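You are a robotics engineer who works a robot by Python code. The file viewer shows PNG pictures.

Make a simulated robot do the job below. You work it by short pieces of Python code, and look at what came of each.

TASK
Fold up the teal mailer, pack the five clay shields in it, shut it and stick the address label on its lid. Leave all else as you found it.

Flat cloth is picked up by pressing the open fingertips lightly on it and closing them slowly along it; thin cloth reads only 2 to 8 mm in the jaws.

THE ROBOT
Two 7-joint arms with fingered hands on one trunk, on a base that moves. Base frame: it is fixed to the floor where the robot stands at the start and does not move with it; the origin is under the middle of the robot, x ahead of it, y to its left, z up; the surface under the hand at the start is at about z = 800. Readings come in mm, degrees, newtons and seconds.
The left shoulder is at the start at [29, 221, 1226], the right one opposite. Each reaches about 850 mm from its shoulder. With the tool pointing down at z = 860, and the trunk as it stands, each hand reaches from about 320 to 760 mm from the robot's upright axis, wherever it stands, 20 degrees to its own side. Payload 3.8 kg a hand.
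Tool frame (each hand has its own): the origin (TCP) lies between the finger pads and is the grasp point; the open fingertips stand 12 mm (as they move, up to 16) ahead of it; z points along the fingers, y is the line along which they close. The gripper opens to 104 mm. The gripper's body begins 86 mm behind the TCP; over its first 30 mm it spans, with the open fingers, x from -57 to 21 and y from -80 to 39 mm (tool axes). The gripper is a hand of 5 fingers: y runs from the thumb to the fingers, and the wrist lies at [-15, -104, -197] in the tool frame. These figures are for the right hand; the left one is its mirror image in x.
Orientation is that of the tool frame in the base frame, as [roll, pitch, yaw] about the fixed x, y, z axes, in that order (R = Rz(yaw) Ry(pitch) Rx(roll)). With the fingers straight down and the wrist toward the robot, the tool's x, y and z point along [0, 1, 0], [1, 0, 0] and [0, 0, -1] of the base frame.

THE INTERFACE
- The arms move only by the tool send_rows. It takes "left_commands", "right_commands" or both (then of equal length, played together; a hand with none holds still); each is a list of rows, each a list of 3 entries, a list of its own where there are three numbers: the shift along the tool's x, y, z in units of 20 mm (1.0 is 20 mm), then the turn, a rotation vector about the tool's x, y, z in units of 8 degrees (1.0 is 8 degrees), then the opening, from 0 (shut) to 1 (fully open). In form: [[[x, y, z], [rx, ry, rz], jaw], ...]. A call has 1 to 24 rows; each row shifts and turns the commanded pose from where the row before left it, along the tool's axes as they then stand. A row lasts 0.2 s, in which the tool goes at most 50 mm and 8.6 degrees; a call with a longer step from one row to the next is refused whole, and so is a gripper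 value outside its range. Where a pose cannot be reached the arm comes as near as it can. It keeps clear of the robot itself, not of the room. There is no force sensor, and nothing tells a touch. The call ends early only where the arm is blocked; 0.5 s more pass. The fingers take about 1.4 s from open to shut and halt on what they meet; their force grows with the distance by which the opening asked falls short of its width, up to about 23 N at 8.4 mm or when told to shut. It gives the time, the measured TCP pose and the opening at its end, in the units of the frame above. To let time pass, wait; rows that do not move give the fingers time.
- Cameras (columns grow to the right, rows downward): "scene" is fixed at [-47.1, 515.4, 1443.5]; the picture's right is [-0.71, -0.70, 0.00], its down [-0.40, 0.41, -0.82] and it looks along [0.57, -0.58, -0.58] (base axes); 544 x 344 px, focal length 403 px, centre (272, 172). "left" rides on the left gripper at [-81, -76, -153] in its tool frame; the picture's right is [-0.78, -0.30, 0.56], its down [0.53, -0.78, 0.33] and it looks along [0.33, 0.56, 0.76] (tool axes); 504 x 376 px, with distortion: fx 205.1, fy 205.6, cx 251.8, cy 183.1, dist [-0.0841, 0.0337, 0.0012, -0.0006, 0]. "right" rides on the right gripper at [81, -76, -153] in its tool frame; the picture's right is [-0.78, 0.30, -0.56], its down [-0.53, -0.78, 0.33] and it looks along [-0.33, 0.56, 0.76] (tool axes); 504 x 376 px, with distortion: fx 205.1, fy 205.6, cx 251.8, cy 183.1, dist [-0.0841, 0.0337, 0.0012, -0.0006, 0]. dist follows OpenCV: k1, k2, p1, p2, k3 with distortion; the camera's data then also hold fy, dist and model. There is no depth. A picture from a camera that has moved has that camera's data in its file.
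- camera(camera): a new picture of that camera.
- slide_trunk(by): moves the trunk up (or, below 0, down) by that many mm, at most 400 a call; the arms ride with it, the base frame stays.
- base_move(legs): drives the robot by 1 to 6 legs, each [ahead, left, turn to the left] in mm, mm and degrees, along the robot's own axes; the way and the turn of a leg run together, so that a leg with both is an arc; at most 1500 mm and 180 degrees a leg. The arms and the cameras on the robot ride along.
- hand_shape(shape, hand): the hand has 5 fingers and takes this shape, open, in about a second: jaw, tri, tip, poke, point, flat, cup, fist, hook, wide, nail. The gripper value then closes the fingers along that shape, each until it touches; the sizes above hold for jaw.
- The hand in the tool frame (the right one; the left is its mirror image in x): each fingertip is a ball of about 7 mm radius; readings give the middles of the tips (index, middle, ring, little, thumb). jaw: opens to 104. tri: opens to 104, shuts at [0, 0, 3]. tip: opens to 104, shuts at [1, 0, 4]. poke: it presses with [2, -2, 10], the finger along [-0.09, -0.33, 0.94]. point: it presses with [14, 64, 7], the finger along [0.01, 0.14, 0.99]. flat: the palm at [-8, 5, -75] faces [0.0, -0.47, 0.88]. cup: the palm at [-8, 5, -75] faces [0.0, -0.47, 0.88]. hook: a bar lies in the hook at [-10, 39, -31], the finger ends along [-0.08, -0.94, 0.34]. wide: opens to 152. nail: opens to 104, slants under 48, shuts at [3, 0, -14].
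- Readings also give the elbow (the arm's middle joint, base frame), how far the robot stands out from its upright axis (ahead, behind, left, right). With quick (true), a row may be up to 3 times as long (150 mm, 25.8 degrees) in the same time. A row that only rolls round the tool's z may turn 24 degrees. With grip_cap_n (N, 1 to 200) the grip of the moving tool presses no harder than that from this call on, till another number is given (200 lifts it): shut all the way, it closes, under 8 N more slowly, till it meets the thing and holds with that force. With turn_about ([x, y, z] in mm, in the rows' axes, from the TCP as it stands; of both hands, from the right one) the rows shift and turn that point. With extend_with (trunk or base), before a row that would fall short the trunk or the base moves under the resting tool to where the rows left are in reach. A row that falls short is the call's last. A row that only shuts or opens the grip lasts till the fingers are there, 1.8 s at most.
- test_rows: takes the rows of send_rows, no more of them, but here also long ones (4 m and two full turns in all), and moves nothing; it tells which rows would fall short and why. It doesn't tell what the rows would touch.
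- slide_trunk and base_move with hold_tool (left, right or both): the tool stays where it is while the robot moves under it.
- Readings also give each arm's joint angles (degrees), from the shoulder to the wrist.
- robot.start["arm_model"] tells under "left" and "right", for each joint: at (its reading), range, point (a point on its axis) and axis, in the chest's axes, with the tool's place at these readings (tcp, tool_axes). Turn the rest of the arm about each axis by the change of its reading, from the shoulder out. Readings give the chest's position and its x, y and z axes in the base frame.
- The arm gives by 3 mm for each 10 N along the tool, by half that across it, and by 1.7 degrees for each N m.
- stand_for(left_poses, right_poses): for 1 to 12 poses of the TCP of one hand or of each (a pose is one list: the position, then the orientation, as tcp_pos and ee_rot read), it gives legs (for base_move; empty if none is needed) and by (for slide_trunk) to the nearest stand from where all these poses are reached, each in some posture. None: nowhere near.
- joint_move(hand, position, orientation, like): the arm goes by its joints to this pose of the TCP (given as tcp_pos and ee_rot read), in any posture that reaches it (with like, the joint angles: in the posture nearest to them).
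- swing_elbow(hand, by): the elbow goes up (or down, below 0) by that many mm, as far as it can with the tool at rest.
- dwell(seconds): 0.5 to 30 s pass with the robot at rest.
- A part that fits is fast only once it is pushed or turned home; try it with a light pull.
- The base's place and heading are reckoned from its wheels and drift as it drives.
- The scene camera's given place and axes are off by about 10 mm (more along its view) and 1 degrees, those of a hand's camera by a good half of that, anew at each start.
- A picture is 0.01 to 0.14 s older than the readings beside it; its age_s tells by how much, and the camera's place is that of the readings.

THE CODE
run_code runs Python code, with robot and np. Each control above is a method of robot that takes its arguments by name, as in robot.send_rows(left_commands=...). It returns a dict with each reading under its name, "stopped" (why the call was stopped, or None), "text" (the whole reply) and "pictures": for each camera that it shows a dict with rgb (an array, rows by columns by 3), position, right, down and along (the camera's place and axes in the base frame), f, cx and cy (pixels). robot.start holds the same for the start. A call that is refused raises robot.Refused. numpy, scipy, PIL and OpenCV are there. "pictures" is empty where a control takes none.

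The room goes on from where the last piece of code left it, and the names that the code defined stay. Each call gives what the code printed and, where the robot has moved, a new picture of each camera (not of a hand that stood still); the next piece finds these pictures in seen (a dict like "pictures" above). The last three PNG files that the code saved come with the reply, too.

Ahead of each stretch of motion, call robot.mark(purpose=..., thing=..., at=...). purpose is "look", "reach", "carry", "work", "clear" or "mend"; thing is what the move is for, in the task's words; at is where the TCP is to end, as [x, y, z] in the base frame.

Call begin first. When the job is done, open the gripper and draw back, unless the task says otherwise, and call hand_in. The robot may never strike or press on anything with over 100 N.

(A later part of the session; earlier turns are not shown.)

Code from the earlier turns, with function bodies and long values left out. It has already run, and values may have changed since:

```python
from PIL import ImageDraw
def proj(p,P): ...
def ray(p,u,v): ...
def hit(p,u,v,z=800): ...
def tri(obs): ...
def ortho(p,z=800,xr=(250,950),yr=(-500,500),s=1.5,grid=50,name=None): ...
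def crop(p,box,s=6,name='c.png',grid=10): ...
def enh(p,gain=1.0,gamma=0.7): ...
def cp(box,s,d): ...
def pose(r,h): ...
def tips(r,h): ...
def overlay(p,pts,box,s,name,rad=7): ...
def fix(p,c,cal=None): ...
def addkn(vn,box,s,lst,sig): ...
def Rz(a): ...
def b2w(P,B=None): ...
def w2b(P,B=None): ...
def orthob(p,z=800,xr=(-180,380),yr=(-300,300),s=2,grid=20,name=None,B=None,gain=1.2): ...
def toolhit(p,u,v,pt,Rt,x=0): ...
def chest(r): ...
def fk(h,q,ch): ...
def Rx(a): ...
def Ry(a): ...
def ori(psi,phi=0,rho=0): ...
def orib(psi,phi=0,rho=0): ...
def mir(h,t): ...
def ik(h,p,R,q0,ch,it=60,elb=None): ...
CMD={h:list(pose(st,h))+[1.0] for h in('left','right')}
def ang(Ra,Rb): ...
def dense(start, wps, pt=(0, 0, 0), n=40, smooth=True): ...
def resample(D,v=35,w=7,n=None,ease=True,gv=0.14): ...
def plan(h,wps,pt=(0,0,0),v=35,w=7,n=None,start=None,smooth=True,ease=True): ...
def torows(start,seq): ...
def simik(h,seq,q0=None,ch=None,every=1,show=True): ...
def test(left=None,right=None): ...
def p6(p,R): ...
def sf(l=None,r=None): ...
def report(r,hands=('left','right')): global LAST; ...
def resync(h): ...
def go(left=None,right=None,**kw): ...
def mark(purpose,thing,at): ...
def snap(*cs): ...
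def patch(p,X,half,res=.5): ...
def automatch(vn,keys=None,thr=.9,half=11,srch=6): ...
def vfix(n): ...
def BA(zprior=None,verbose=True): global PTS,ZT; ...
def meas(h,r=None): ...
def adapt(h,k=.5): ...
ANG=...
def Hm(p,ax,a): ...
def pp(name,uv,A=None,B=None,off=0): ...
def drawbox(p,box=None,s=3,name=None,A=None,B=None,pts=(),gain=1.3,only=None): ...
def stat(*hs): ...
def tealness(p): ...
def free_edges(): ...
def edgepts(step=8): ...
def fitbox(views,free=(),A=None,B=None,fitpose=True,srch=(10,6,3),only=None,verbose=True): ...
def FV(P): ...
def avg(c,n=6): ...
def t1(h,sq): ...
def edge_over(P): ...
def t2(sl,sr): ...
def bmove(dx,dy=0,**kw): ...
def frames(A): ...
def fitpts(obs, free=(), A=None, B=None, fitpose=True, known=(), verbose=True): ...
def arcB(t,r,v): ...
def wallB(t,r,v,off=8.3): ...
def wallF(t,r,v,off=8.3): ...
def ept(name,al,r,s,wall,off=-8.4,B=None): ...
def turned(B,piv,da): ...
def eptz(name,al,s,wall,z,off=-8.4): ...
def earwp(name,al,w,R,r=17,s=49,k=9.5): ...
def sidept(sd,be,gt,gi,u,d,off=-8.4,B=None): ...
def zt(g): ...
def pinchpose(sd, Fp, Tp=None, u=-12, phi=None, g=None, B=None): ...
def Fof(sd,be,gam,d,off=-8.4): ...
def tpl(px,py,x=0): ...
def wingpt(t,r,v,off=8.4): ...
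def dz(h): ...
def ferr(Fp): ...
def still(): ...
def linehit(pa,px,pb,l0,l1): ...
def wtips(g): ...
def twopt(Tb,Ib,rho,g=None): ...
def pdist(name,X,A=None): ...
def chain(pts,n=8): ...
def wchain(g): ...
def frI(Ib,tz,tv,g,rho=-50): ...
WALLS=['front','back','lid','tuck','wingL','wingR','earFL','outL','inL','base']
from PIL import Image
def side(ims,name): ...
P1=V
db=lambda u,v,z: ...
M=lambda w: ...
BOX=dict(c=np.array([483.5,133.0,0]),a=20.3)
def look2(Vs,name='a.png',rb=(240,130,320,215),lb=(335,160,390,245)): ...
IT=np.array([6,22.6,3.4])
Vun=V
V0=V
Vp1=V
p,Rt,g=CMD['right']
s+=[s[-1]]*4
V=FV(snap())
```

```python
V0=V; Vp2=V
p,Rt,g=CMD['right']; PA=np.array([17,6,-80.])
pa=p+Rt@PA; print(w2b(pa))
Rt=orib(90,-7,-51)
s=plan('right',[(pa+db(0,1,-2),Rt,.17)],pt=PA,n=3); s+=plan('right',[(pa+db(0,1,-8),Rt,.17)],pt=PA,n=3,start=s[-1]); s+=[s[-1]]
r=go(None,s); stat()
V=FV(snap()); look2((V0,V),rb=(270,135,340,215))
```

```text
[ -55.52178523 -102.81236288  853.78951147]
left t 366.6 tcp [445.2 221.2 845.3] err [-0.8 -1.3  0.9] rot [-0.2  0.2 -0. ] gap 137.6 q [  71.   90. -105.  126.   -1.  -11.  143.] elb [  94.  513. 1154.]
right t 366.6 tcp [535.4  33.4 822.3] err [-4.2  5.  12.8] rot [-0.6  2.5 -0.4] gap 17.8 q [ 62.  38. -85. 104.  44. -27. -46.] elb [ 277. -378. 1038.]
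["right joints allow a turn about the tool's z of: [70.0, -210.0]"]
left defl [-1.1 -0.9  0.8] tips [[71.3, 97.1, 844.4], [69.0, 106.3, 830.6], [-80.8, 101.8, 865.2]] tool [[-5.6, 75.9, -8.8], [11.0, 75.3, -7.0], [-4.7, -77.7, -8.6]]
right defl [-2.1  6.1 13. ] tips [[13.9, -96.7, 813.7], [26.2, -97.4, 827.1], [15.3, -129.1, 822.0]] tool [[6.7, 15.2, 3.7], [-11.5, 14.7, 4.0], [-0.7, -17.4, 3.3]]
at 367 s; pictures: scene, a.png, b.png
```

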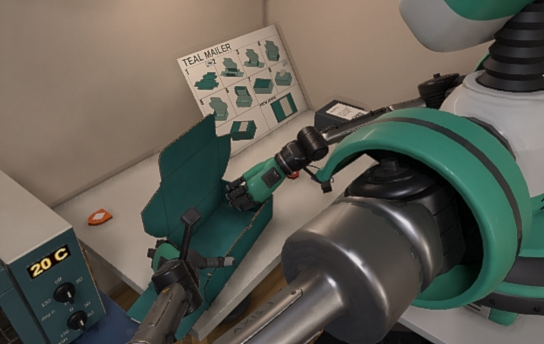

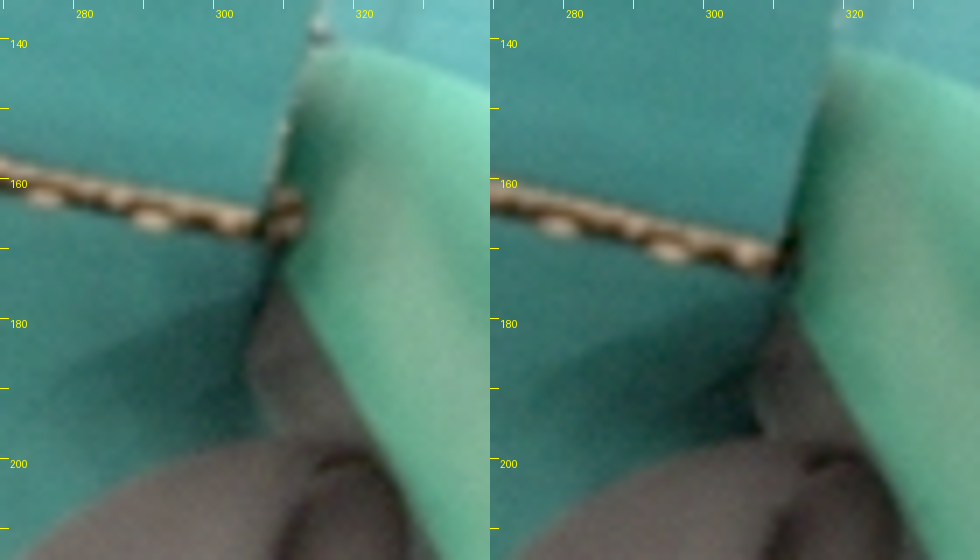

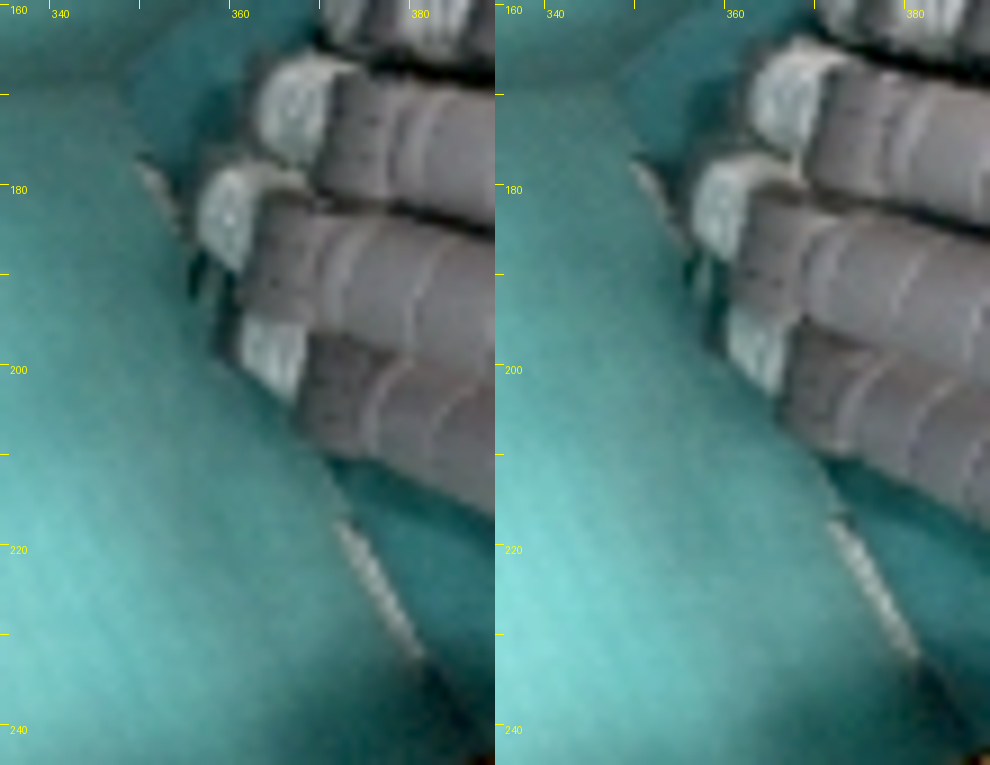

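```python
from scipy.ndimage import map_coordinates
def band(p,a=(371,216),b=(381,232)):
    im=p['rgb'].astype(float); w=im[...,0]/(im[...,1]+1e-6)
    best=None; a=np.array(a,float); b=np.array(b,float); t=(b-a)/np.linalg.norm(b-a); n=np.array([t[1],-t[0]])
    ss=np.arange(-7,7.01,.25); tt=np.linspace(.25,.75,15)
    pts=a+(b-a)*tt[:,None,None]+ss[None,:,None]*n
    r=map_coordinates(im[...,0],pts[...,::-1].transpose(2,0,1),order=1).mean(0); g=map_coordinates(im[...,1],pts[...,::-1].transpose(2,0,1),order=1).mean(0)
    return ss,r,g
img=Image.new('RGB',(900,700),'white'); d=ImageDraw.Draw(img)
for k,(nm,p_,col) in enumerate((('P1',P1[0],'black'),('un',Vun[0],'blue'),('p1',Vp1[0],'green'),('p2',Vp2[0],'orange'),('p3',V[0],'red'))):
    ss,r_,g_=band(p_); d.line([(450+s_*60,690-(x-10)*9) for s_,x in zip(ss,r_)],fill=col,width=2); d.text((10,10+15*k),nm,fill=col)
for x in range(-7,8): d.line([(450+x*60,0),(450+x*60,700)],fill=(220,220,220))
img.save('a.png')
side([crop(enh(p_[0],2.6),(365,210,388,238),11,None,grid=5) for p_ in (P1,Vun,Vp1,Vp2,V)],'b.png')
crop(enh(V[0],2.2),(370,130,470,250),9,'c.png',grid=10)
```

```text
at 367 s; pictures: a.png, b.png, c.png
```

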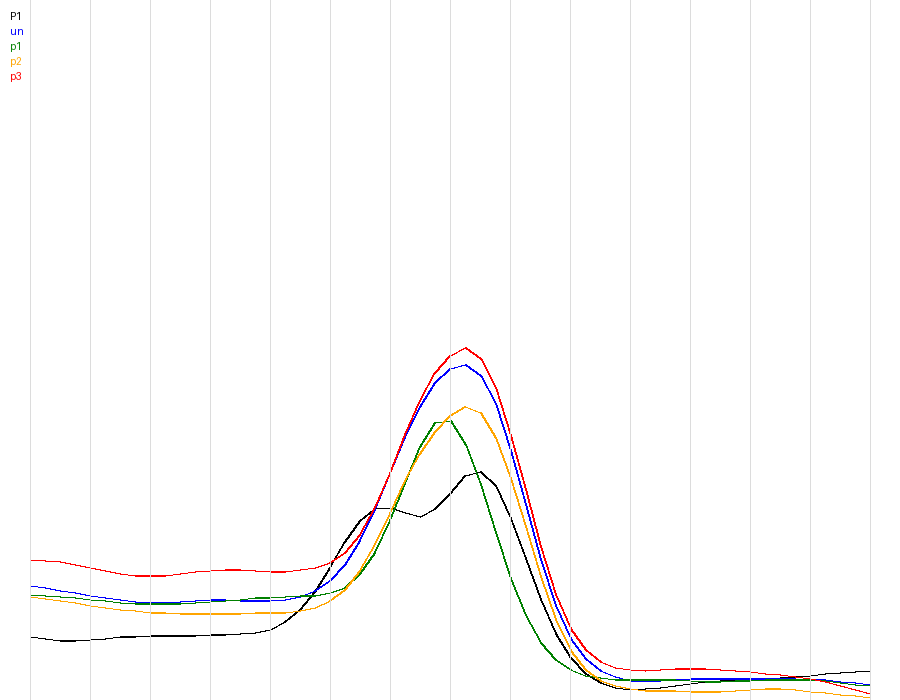

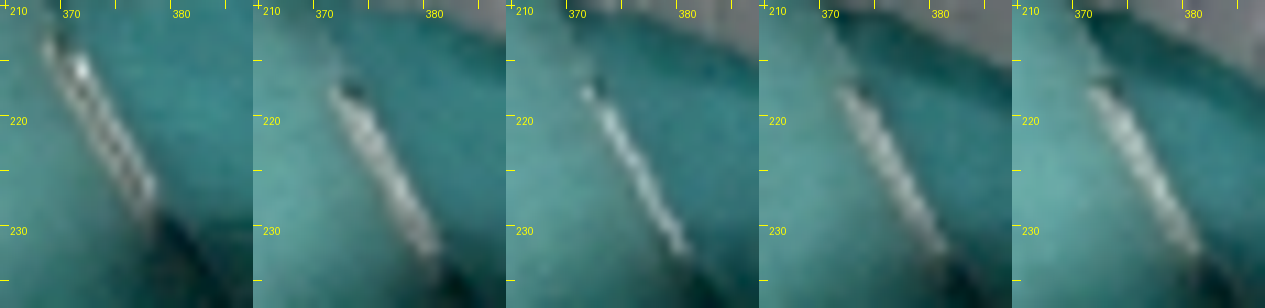

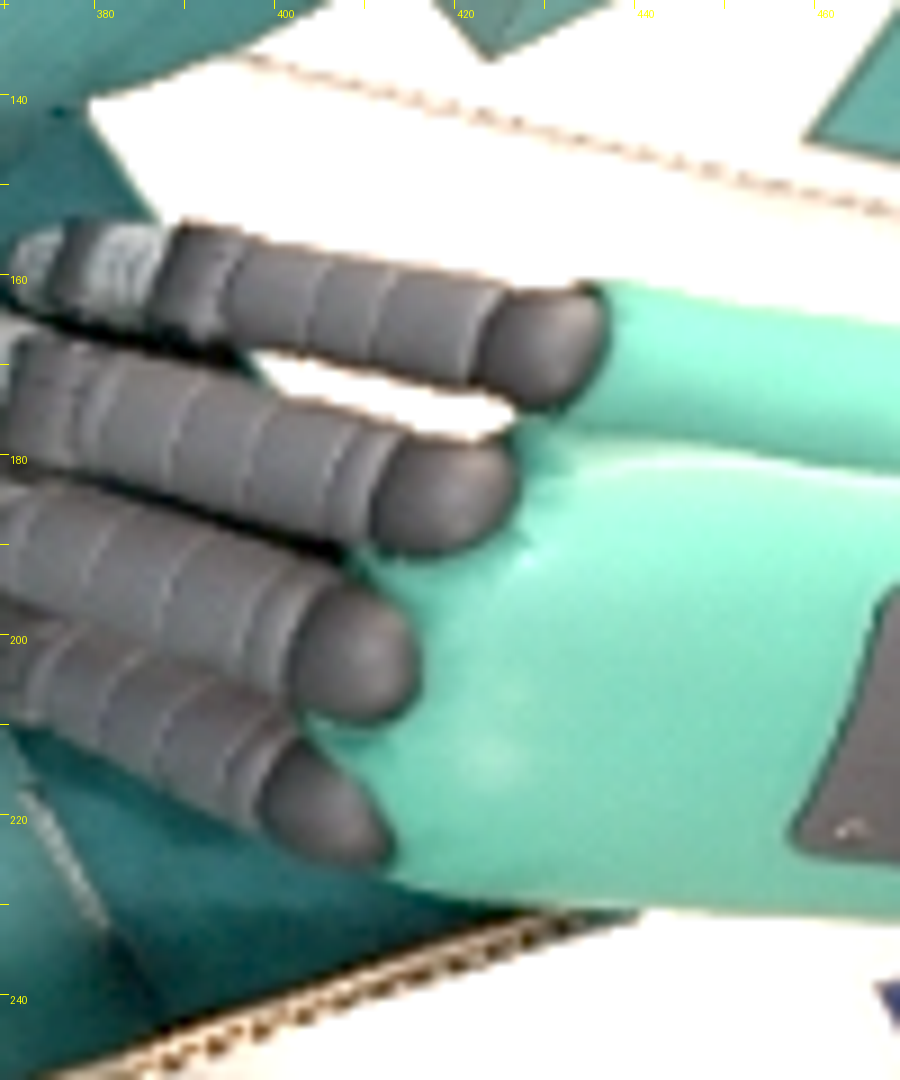

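```python
for nm,p_,bx in (('un',Vun[1],(288,146,312,170)),('p1',Vp1[1],(296,148,320,172)),('p2',Vp2[1],(298,154,322,178)),('p3',V[1],(301,158,325,182))):
    print(nm,w2b(p_['position']).round(1))
ims=[]
for p_,bx in ((Vun[1],(288,146,312,170)),(Vp1[1],(296,148,320,172)),(Vp2[1],(298,154,322,178)),(V[1],(301,158,325,182))):
    A_,B_=fitpts([],verbose=False) if False else (ANG,BOX)
    ims.append(crop(enh(p_,2.6),bx,14,None,grid=5))
side(ims,'a.png')
def zat(p,px,v):
    c=w2b(p['position']); d=Rz(-BOX['a'])@ray(p,*px); t=(v-c[1])/d[1]; return (c+t*d).round(1)
def zatu(p,px,u):
    c=w2b(p['position']); d=Rz(-BOX['a'])@ray(p,*px); t=(u-c[0])/d[0]; return (c+t*d).round(1)
for nm,p_,a,b in (('un',Vun[1],(297.3,157.5),(304.7,155.5)),('p1',Vp1[1],(304.7,161.8),(311.3,158.5)),('p2',Vp2[1],(306.7,167),(313,164))):
    print(nm,zatu(p_,a,-67.5),zatu(p_,b,-63.5))
```

```text
un [-154.  -171.3  887.6]
p1 [-154.8 -170.1  881.4]
p2 [-153.9 -168.6  878.4]
p3 [-153.9 -164.6  872.8]
un [ -67.5 -101.2  869.9] [-63.5 -95.6 872.7]
p1 [ -67.5 -101.5  869.8] [-63.5 -95.2 872.2]
p2 [ -67.5 -103.7  868.9] [-63.5 -97.9 871.2]
at 367 s; pictures: a.png
```

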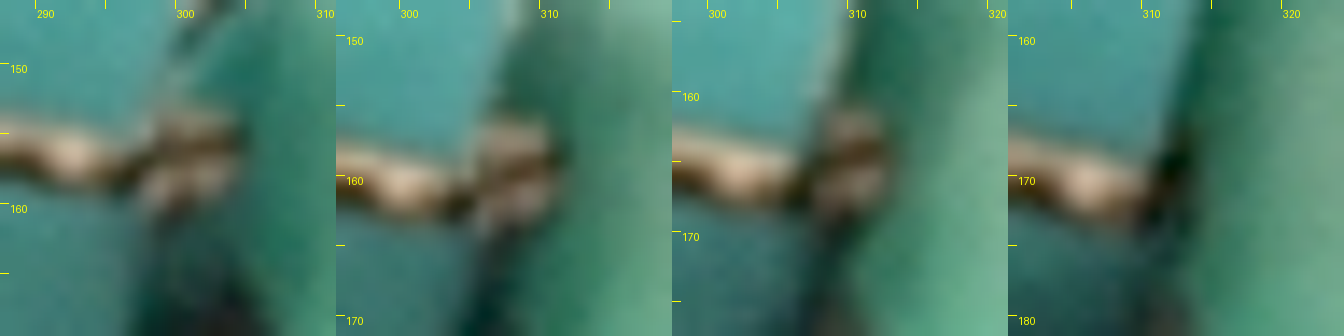

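```python
V0=V; Vp3=V
Rt=orib(90,-5,-46)
s=plan('right',[(pa+db(0,3,1),orib(90,-7,-49),.3)],pt=PA,n=3); s+=plan('right',[(pa+db(4,4,22),Rt,.45)],pt=PA,n=6,start=s[-1]); s+=[s[-1]]
mark('work','teal mailer: check that the right tabs hold',s[-1][0])
r=go(None,s); stat()
V=FV(snap()); look2((V0,V),rb=(260,135,340,215))
```

```text
left t 369.1 tcp [446.4 221.7 846.3] err [ 0.4 -0.8  1.9] rot [-0.4  0.3  0.2] gap 137.1 q [  71.   90. -105.  126.   -1.  -11.  143.] elb [  95.  513. 1155.]
right t 369.1 tcp [537.4  33.5 833.5] err [-1.  -0.7  0.5] rot [-0.1 -0.4 -0.2] gap 47.0 q [ 67.  38. -87. 104.  53. -27. -50.] elb [ 287. -381. 1054.]
["right joints allow a turn about the tool's z of: [80.0, -210.0]"]
left defl [-0.9 -1.   1. ] tips [[72.6, 97.4, 845.2], [70.2, 106.5, 831.4], [-79.5, 101.7, 866.5]] tool [[-5.6, 75.9, -8.8], [11.0, 75.3, -7.0], [-4.7, -77.7, -8.6]]
right defl [-1.8  0.   0.9] tips [[16.9, -81.6, 823.4], [28.7, -82.3, 837.1], [16.2, -144.0, 834.7]] tool [[6.7, 31.0, 4.8], [-11.3, 30.2, 3.9], [-1.0, -31.9, 2.2]]
at 369 s; pictures: scene, right, a.png, b.png
```

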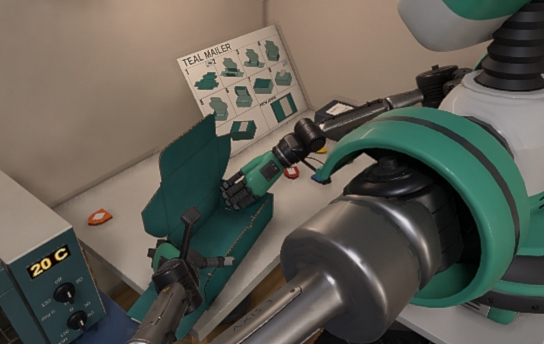

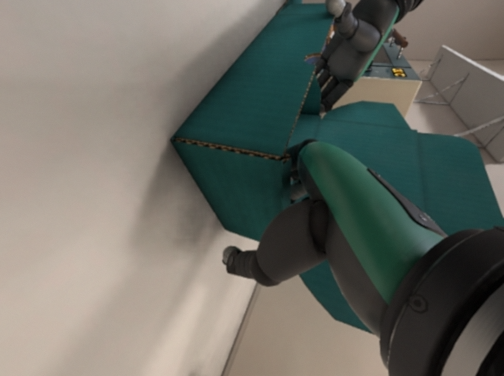

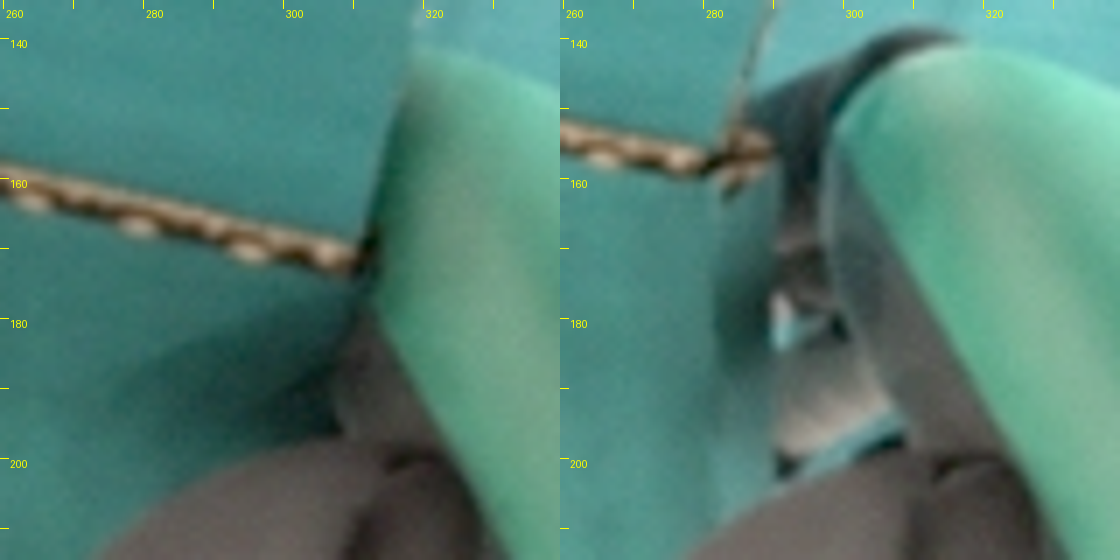

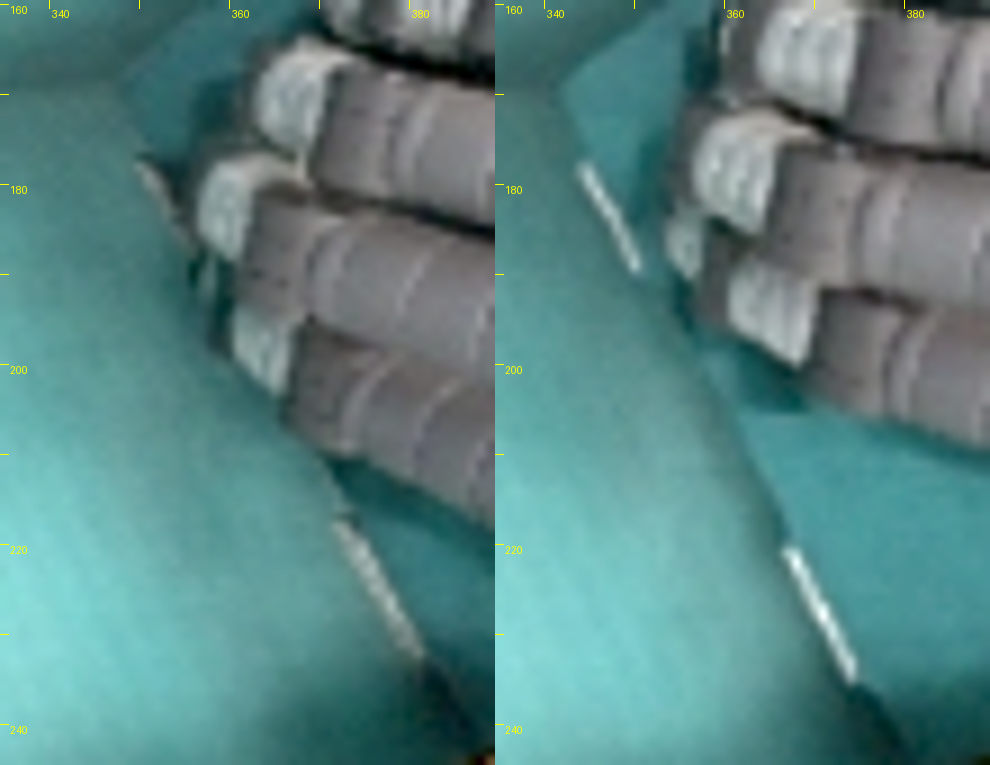

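```python
V0=V
Rt=orib(90,-5,-48); IT=np.array([6,20.5,3.4])
q=b2w((15,-96.5,0)); zt_=lambda ztcp: ztcp+(Rt@IT)[2]
s=plan('right',[(q+[0,0,zt_(831)],Rt,.26)],pt=IT,n=4); s+=plan('right',[(q+[0,0,zt_(822)],Rt,.26)],pt=IT,n=3,start=s[-1])
pl,Rl,gl=CMD['left']
sl=[tuple(CMD['left'])]*len(s)+plan('left',[(pl+db(-3.5,0,1),Rl,.945)],n=4); sl+=[sl[-1]]*2
mark('work','teal mailer: press the right inner wall out and its top down',s[-1][0])
r=go(sl,s); stat()
V=FV(snap()); look2((V0,V),rb=(260,135,340,215))
A,B=fitbox(V,free=('front','back'),srch=(6,4,3),only=WALLS)
crop(enh(V[0],2.2),(340,120,470,270),7,'c.png',grid=10)
```

```text
left t 372.1 tcp [442.6 221.6 844.5] err [-0.2  0.3 -0.9] rot [-0.2 -0.1  0.1] gap 143.6 q [  71.   91. -105.  126.   -3.  -11.  144.] elb [  92.  514. 1157.]
right t 372.1 tcp [537.5  30.3 824.6] err [-0.7  1.4  2.6] rot [-0.1  0.7 -0.3] gap 26.5 q [ 66.  39. -87. 104.  51. -25. -50.] elb [ 282. -382. 1048.]
["left joints allow a turn about the tool's z of: [0.0, 0.0]", "right joints allow a turn about the tool's z of: [80.0, -210.0]"]
left defl [-0.3  0.  -0.4] tips [[72.1, 100.0, 845.3], [69.3, 109.1, 830.9], [-86.0, 105.4, 866.8]] tool [[-6.1, 78.8, -11.1], [11.0, 77.7, -8.8], [-4.9, -80.9, -11.8]]
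right defl [-1.1  1.2  2.7] tips [[14.7, -94.5, 815.6], [27.1, -94.6, 828.7], [15.8, -135.8, 823.9]] tool [[6.9, 21.0, 4.0], [-11.1, 21.0, 4.2], [-0.1, -20.6, 2.9]]
n [63, 89, 156] med 0.54 c [477.7 128.5] a 17.92 {'front': np.float64(89.9), 'back': np.float64(90.1)}
at 372 s; pictures: scene, right, left, a.png, b.png, c.png
```

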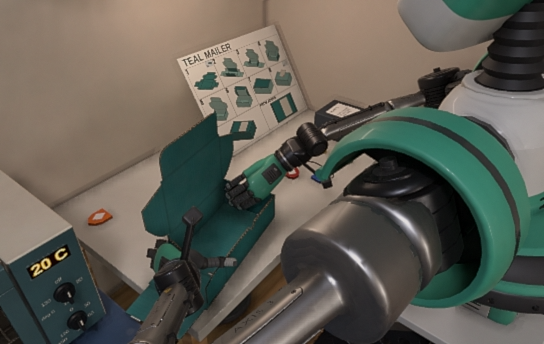

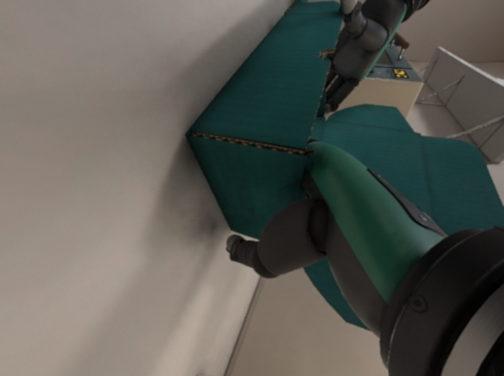

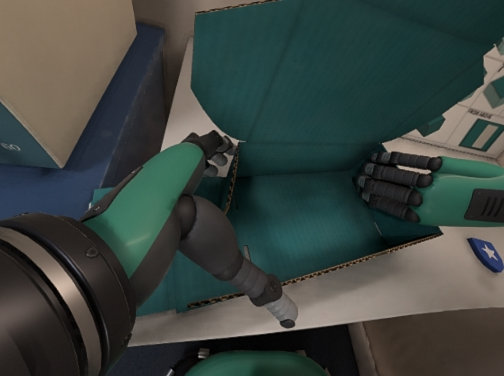

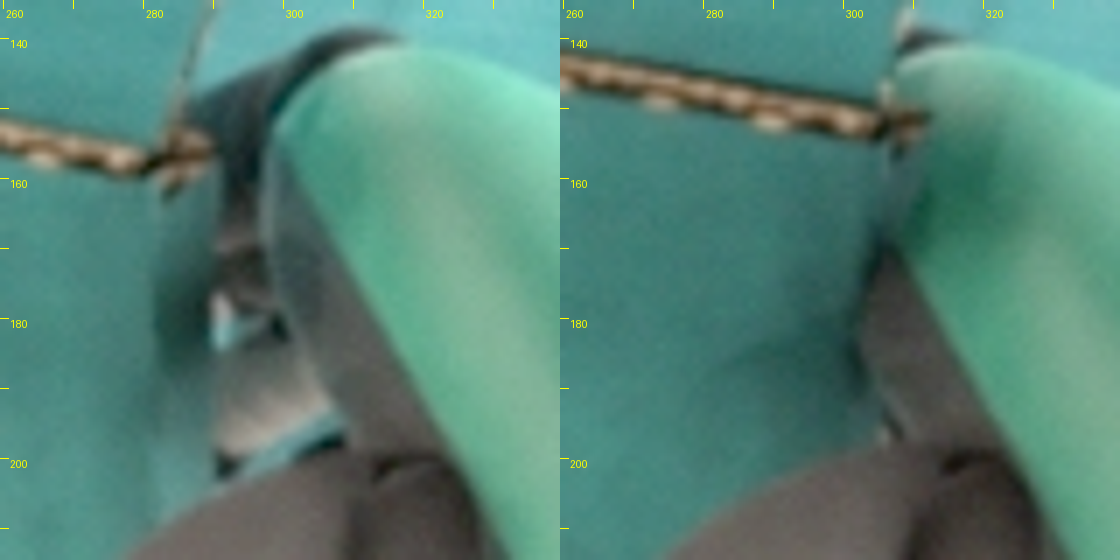

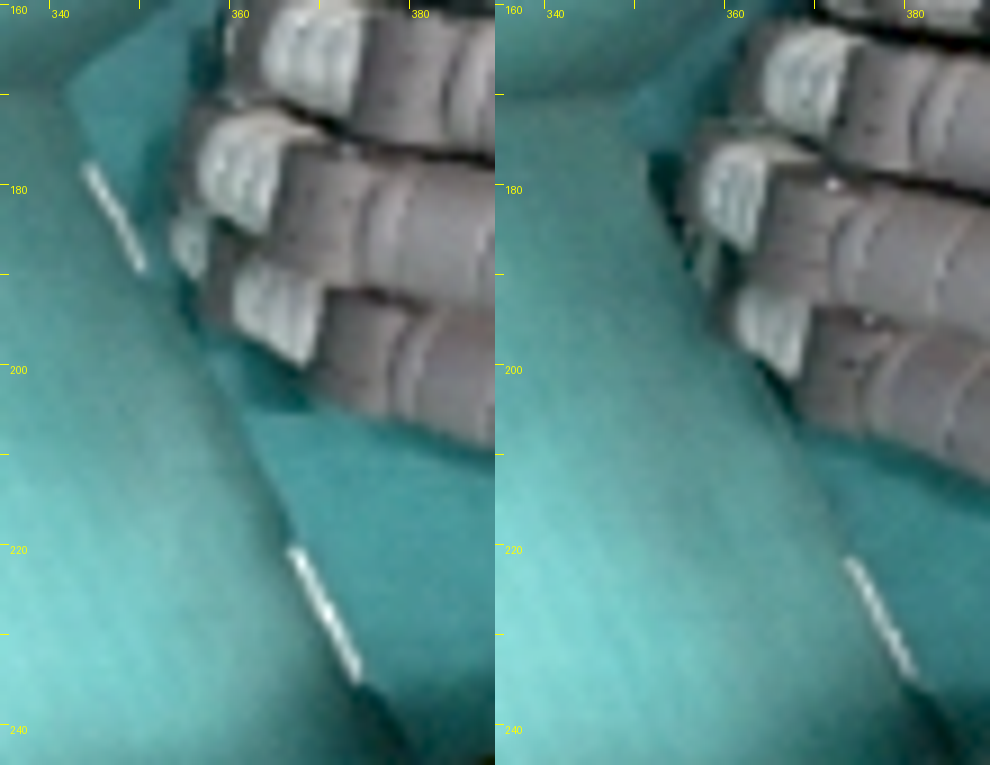

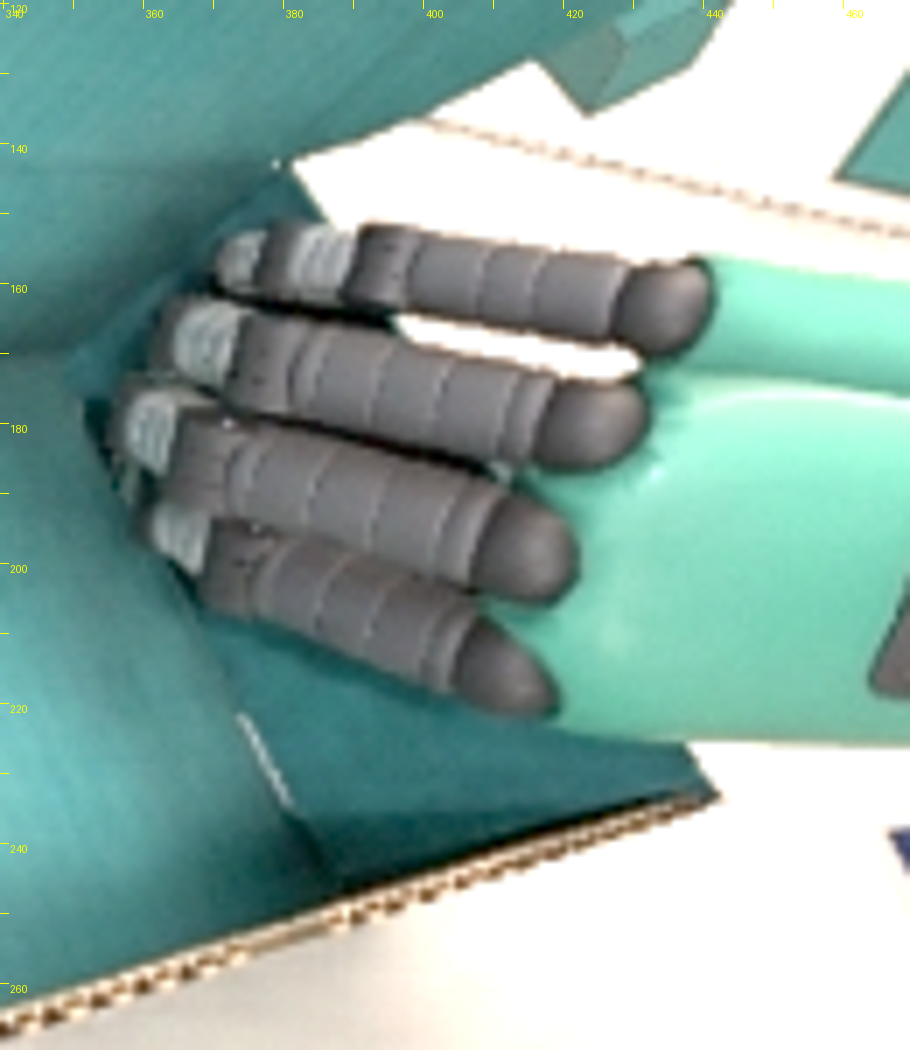

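```python
V0=V; Vq0=V; BOX=dict(c=np.array([478.3,129.0,0]),a=18.2); ANG.update(front=90,back=90)
p,Rt,g=CMD['right']
s=plan('right',[(p+db(0,-2,-3),Rt,.17)],n=5); s+=[s[-1]]*3
r=go(None,s); stat()
V=FV(snap()); look2((V0,V),rb=(280,135,340,195))
side([crop(enh(p_[0],2.6),(367,214,390,242),14,None,grid=5) for p_ in (V0,V)],'c.png')
```

```text
left t 374.4 tcp [442.7 220.3 844.3] err [-0.1 -1.  -1.1] rot [-0.2  0.1  0.3] gap 143.3 q [  71.   91. -105.  126.   -3.  -11.  144.] elb [  92.  514. 1157.]
right t 374.4 tcp [537.   29.  823.8] err [-1.8  2.   4.8] rot [-0.1  0.9 -0.2] gap 17.8 q [ 66.  39. -88. 103.  52. -25. -50.] elb [ 282. -382. 1048.]
["right joints allow a turn about the tool's z of: [80.0, -210.0]"]
left defl [-0.3 -0.1 -1.5] tips [[75.1, 104.6, 844.5], [71.0, 112.7, 830.5], [-82.8, 102.5, 866.2]] tool [[-5.3, 79.7, -11.6], [11.0, 77.7, -8.8], [-4.8, -79.7, -11.3]]
right defl [-1.1  2.9  4.3] tips [[25.0, -98.2, 815.0], [35.6, -97.3, 828.4], [25.7, -128.5, 823.8]] tool [[5.9, 15.6, 5.4], [-11.2, 16.1, 4.0], [-0.5, -15.1, 1.8]]
at 374 s; pictures: scene, right, a.png, b.png, c.png
```

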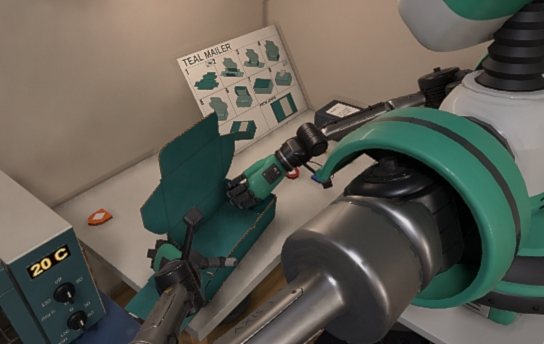

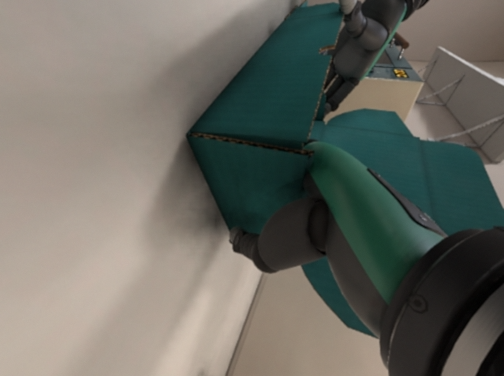

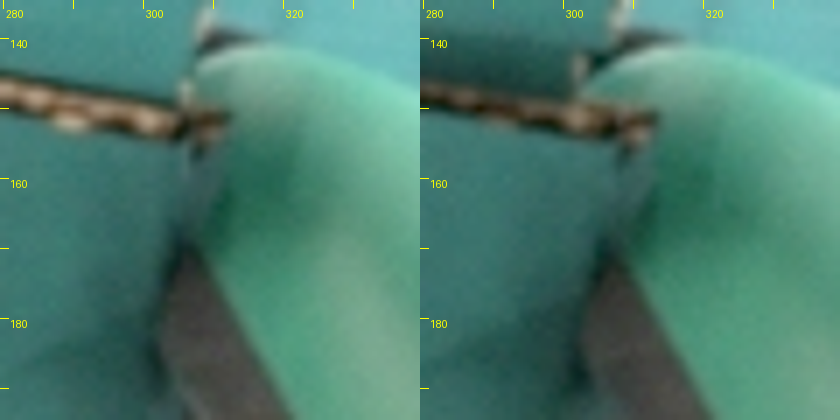

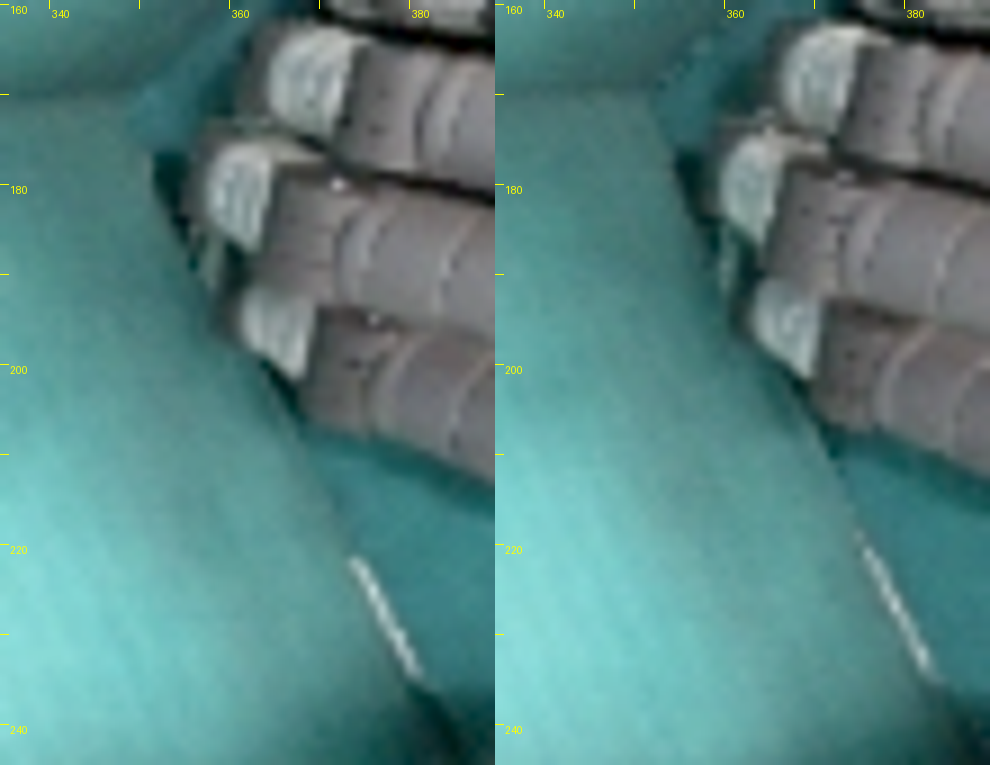

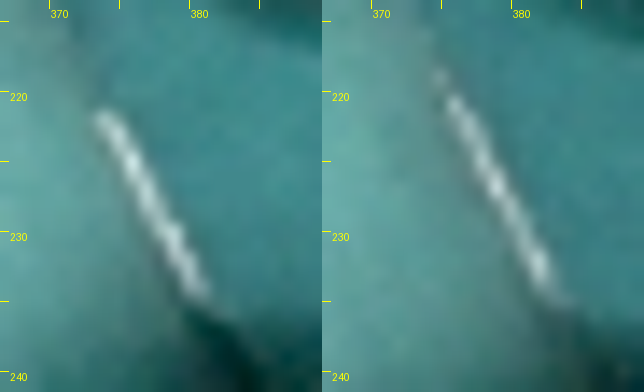

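```python
A,B=fitbox(V,free=('front','back'),A=dict(ANG,front=87),srch=(6,4,3),only=WALLS)
drawbox(V[1],(170,100,340,250),6,'a.png',A=A,B=B,gain=2,only=['front','outR','topR','earFR'])
drawbox(V[0],(150,120,470,340),3,'b.png',A=A,B=B,gain=2,only=['front','back','outR','earFL'])
```

```text
n [56, 113, 147] med 0.51 c [482.4 125.5] a 16.65 {'front': np.float64(87.4), 'back': np.float64(90.2)}
at 374 s; pictures: a.png, b.png
```

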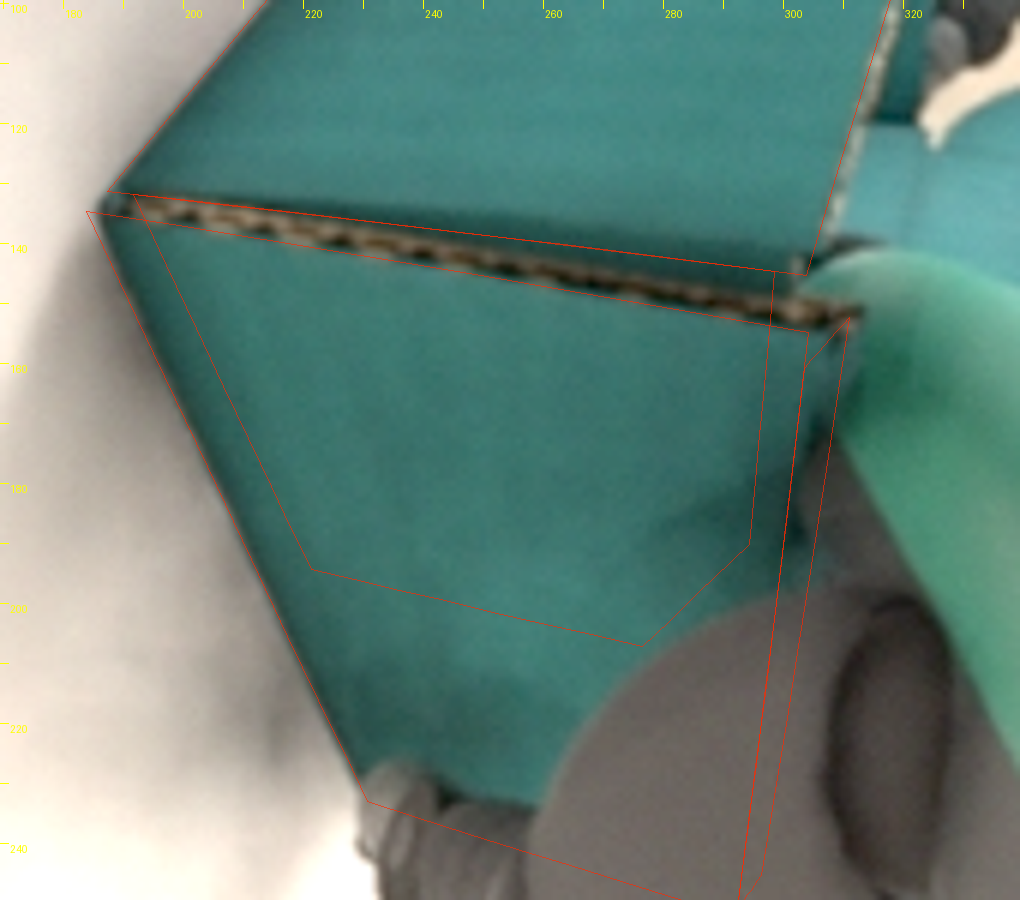

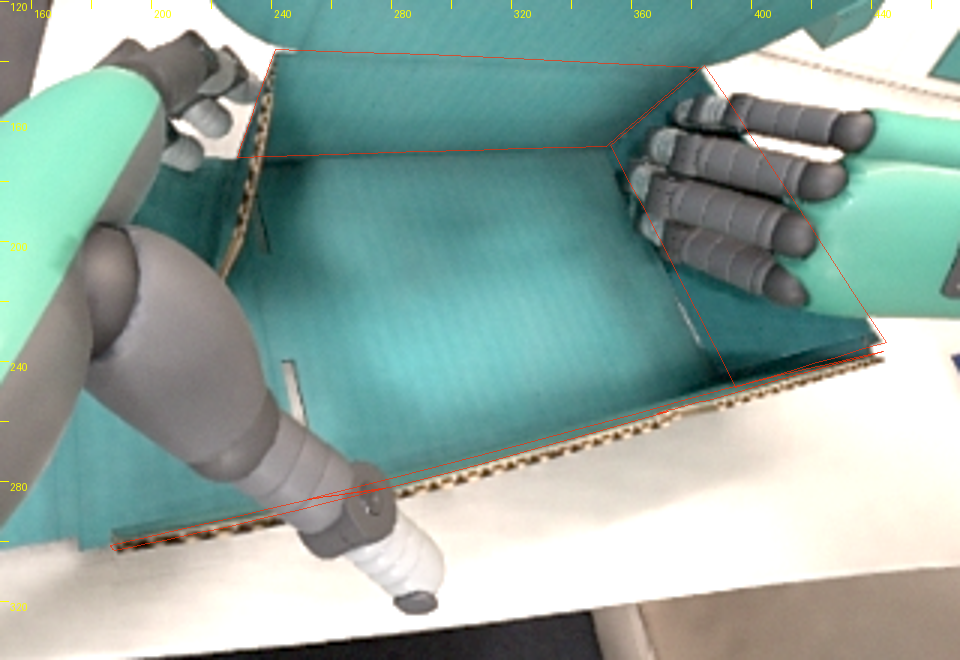

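```python
V0=V; Vq1=V; BOX=dict(c=np.array([481.5,126.2,0]),a=16.9); ANG.update(front=87.5,back=90)
p,Rt,g=CMD['right']; pl,Rl,gl=CMD['left']
s=plan('right',[(p+db(0,1,-1),Rt,0.0)],n=6); s+=[s[-1]]*5
sl=plan('left',[(pl+db(1.5,0,0),Rl,.94)],n=2)
r=go(sl,s); stat()
V=FV(snap()); look2((V0,V),rb=(280,130,340,190))
side([crop(enh(p_[0],2.6),(367,212,392,242),14,None,grid=5) for p_ in (V0,V)],'c.png')
A,B=fitbox(V,free=('front','back'),srch=(6,4,3),only=WALLS)
```

```text
left t 377.4 tcp [443.9 222.1 844.8] err [-0.3  0.4 -0.6] rot [-0.2  0.1  0.3] gap 142.3 q [  71.   91. -105.  126.   -3.  -11.  144.] elb [  92.  514. 1157.]
right t 377.4 tcp [536.6  28.9 823.3] err [-1.9  1.   5.3] rot [-0.4  1.1 -0.3] gap 10.7 q [ 66.  39. -88. 103.  51. -25. -50.] elb [ 284. -382. 1048.]
["left joints allow a turn about the tool's z of: [0.0, 0.0]", "right joints allow a turn about the tool's z of: [80.0, -210.0]"]
left defl [-0.4  0.7 -1.3] tips [[71.0, 110.5, 845.5], [67.9, 119.2, 831.0], [-84.7, 104.9, 865.9]] tool [[-6.0, 78.4, -11.3], [11.0, 77.7, -8.8], [-4.8, -78.7, -10.3]]
right defl [-1.6  1.7  4.5] tips [[23.8, -97.5, 817.0], [34.9, -96.7, 829.3], [24.8, -116.2, 822.1]] tool [[4.6, 12.0, 3.3], [-12.0, 12.1, 2.9], [0.9, -7.0, 1.4]]
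n [61, 110, 148] med 0.60 c [483.3 125.6] a 16.32 {'front': np.float64(86.2), 'back': np.float64(90.2)}
at 377 s; pictures: scene, right, a.png, b.png, c.png
```

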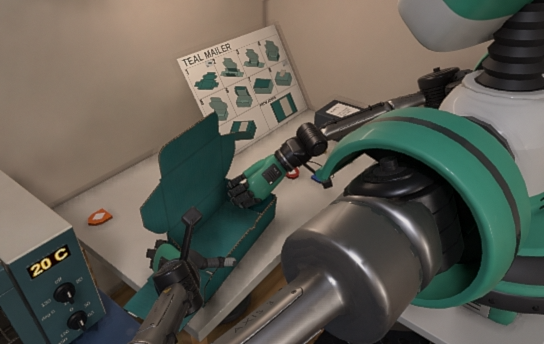

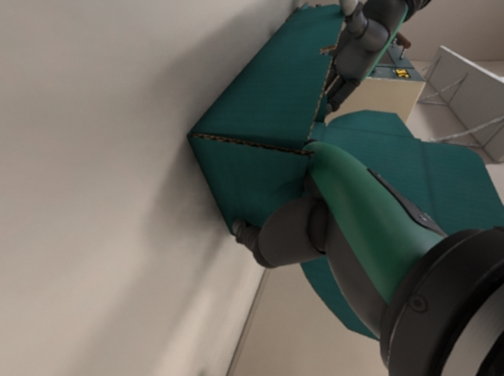

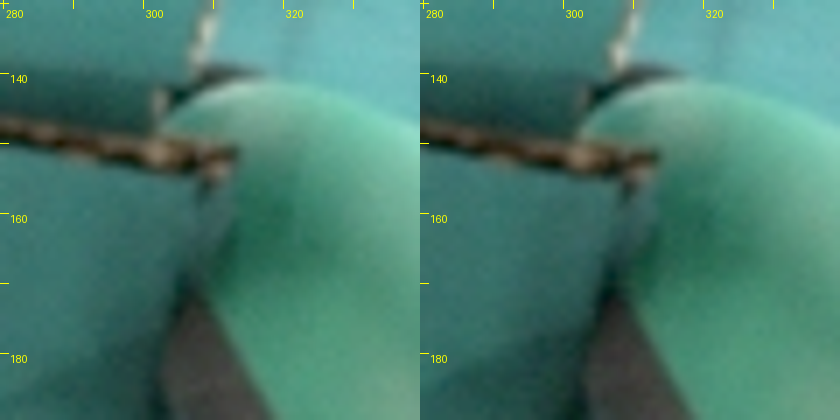

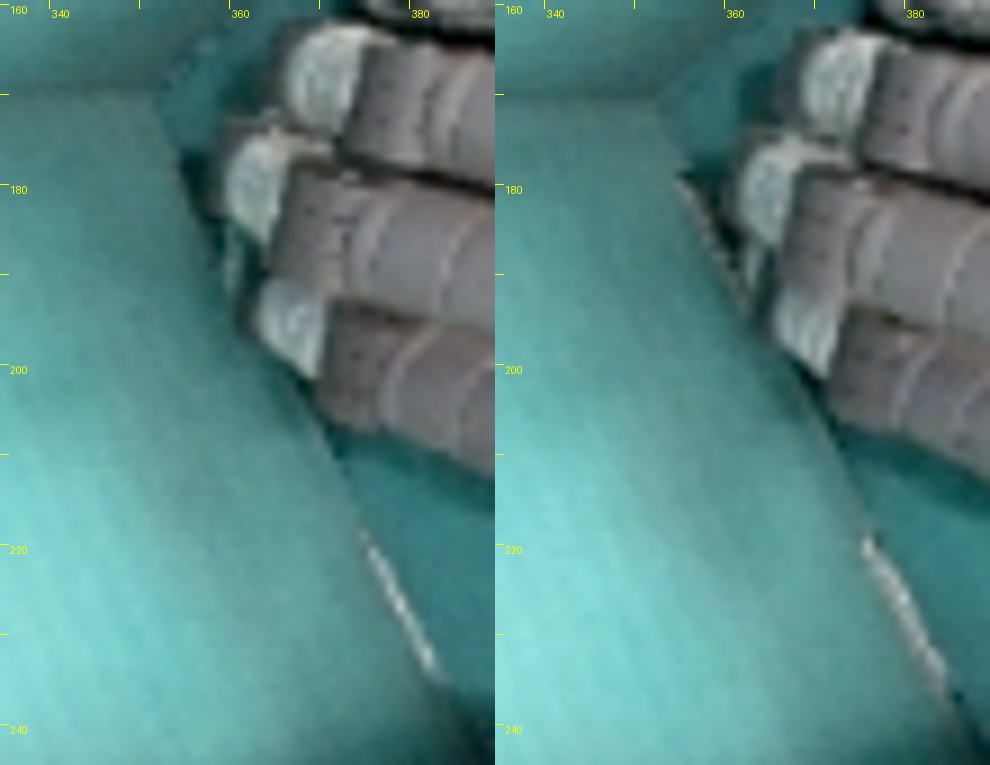

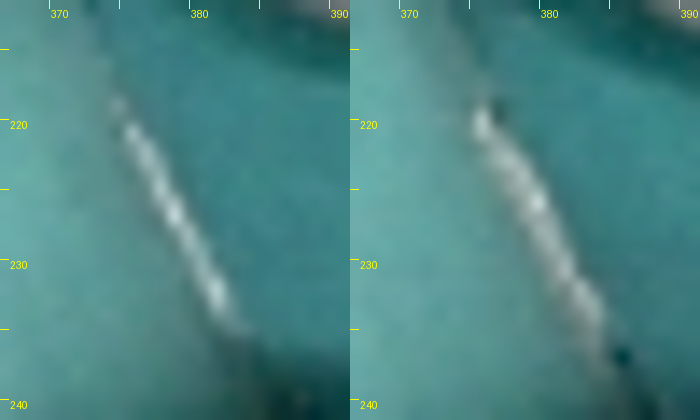

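```python
Vq2=V
def tabw(p,c,ang=59):
    im=(p['rgb'].astype(float)/255)**2.2
    t=np.array([np.cos(np.radians(ang)),np.sin(np.radians(ang))]); n=np.array([t[1],-t[0]])
    ss=np.arange(-7,7.01,.25); tt=np.linspace(-4,4,17)
    pts=np.array(c)+tt[:,None,None]*t+ss[None,:,None]*n
    r=map_coordinates(im[...,0],pts[...,::-1].transpose(2,0,1),order=1).mean(0); g=map_coordinates(im[...,1],pts[...,::-1].transpose(2,0,1),order=1).mean(0)
    al=(r[:8].mean()/g[:8].mean()+r[-8:].mean()/g[-8:].mean())/2
    e=r-al*g; gw=g[-12:].mean()
    return round(float(e[12:-12].sum()*.25/gw),2), round(float(ss[e.argmax()]),2)
for nm,p_,c in (('P1',P1[0],(374.5,221.5)),('un',Vun[0],(376.5,225)),('p1',Vp1[0],(376.3,225.5)),('p2',Vp2[0],(376.8,225)),('p3',Vp3[0],(376.8,225)),('q0',Vq0[0],(377.3,228)),('q1',Vq1[0],(379,227)),('q2',Vq2[0],(380,227))):
    print(nm,tabw(p_,c))
side([crop(enh(p_[1],3.0),bx,16,None,grid=5) for p_,bx in ((Vq0,(296,140,318,162)),(Vq1,(296,140,318,162)),(Vq2,(296,140,318,162)))],'a.png')
for nm,p_,a,b in (('q0',Vq0[1],(305.5,153),(312.3,151.3)),('q1',Vq1[1],(307,152.5),(313.6,151.5)),('q2',Vq2[1],(307.3,152.7),(313.8,151.8))):
    print(nm,w2b(p_['position']).round(),zatu(p_,a,-67.5),zatu(p_,b,-63.5))
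```

```text
P1 (2.41, 0.5)
un (3.61, 0.25)
p1 (2.12, 0.25)
p2 (3.15, 0.25)
p3 (3.4, 0.0)
q0 (2.44, 0.0)
q1 (1.97, 0.0)
q2 (3.04, 0.25)
q0 [-138. -177.  877.] [ -67.5 -105.3  869.3] [-63.5 -99.3 871.8]
q1 [-137. -178.  877.] [ -67.5 -107.2  870.1] [ -63.5 -101.6  872.6]
q2 [-137. -177.  878.] [ -67.5 -106.4  870.1] [ -63.5 -100.9  872.5]
at 377 s; pictures: a.png
```

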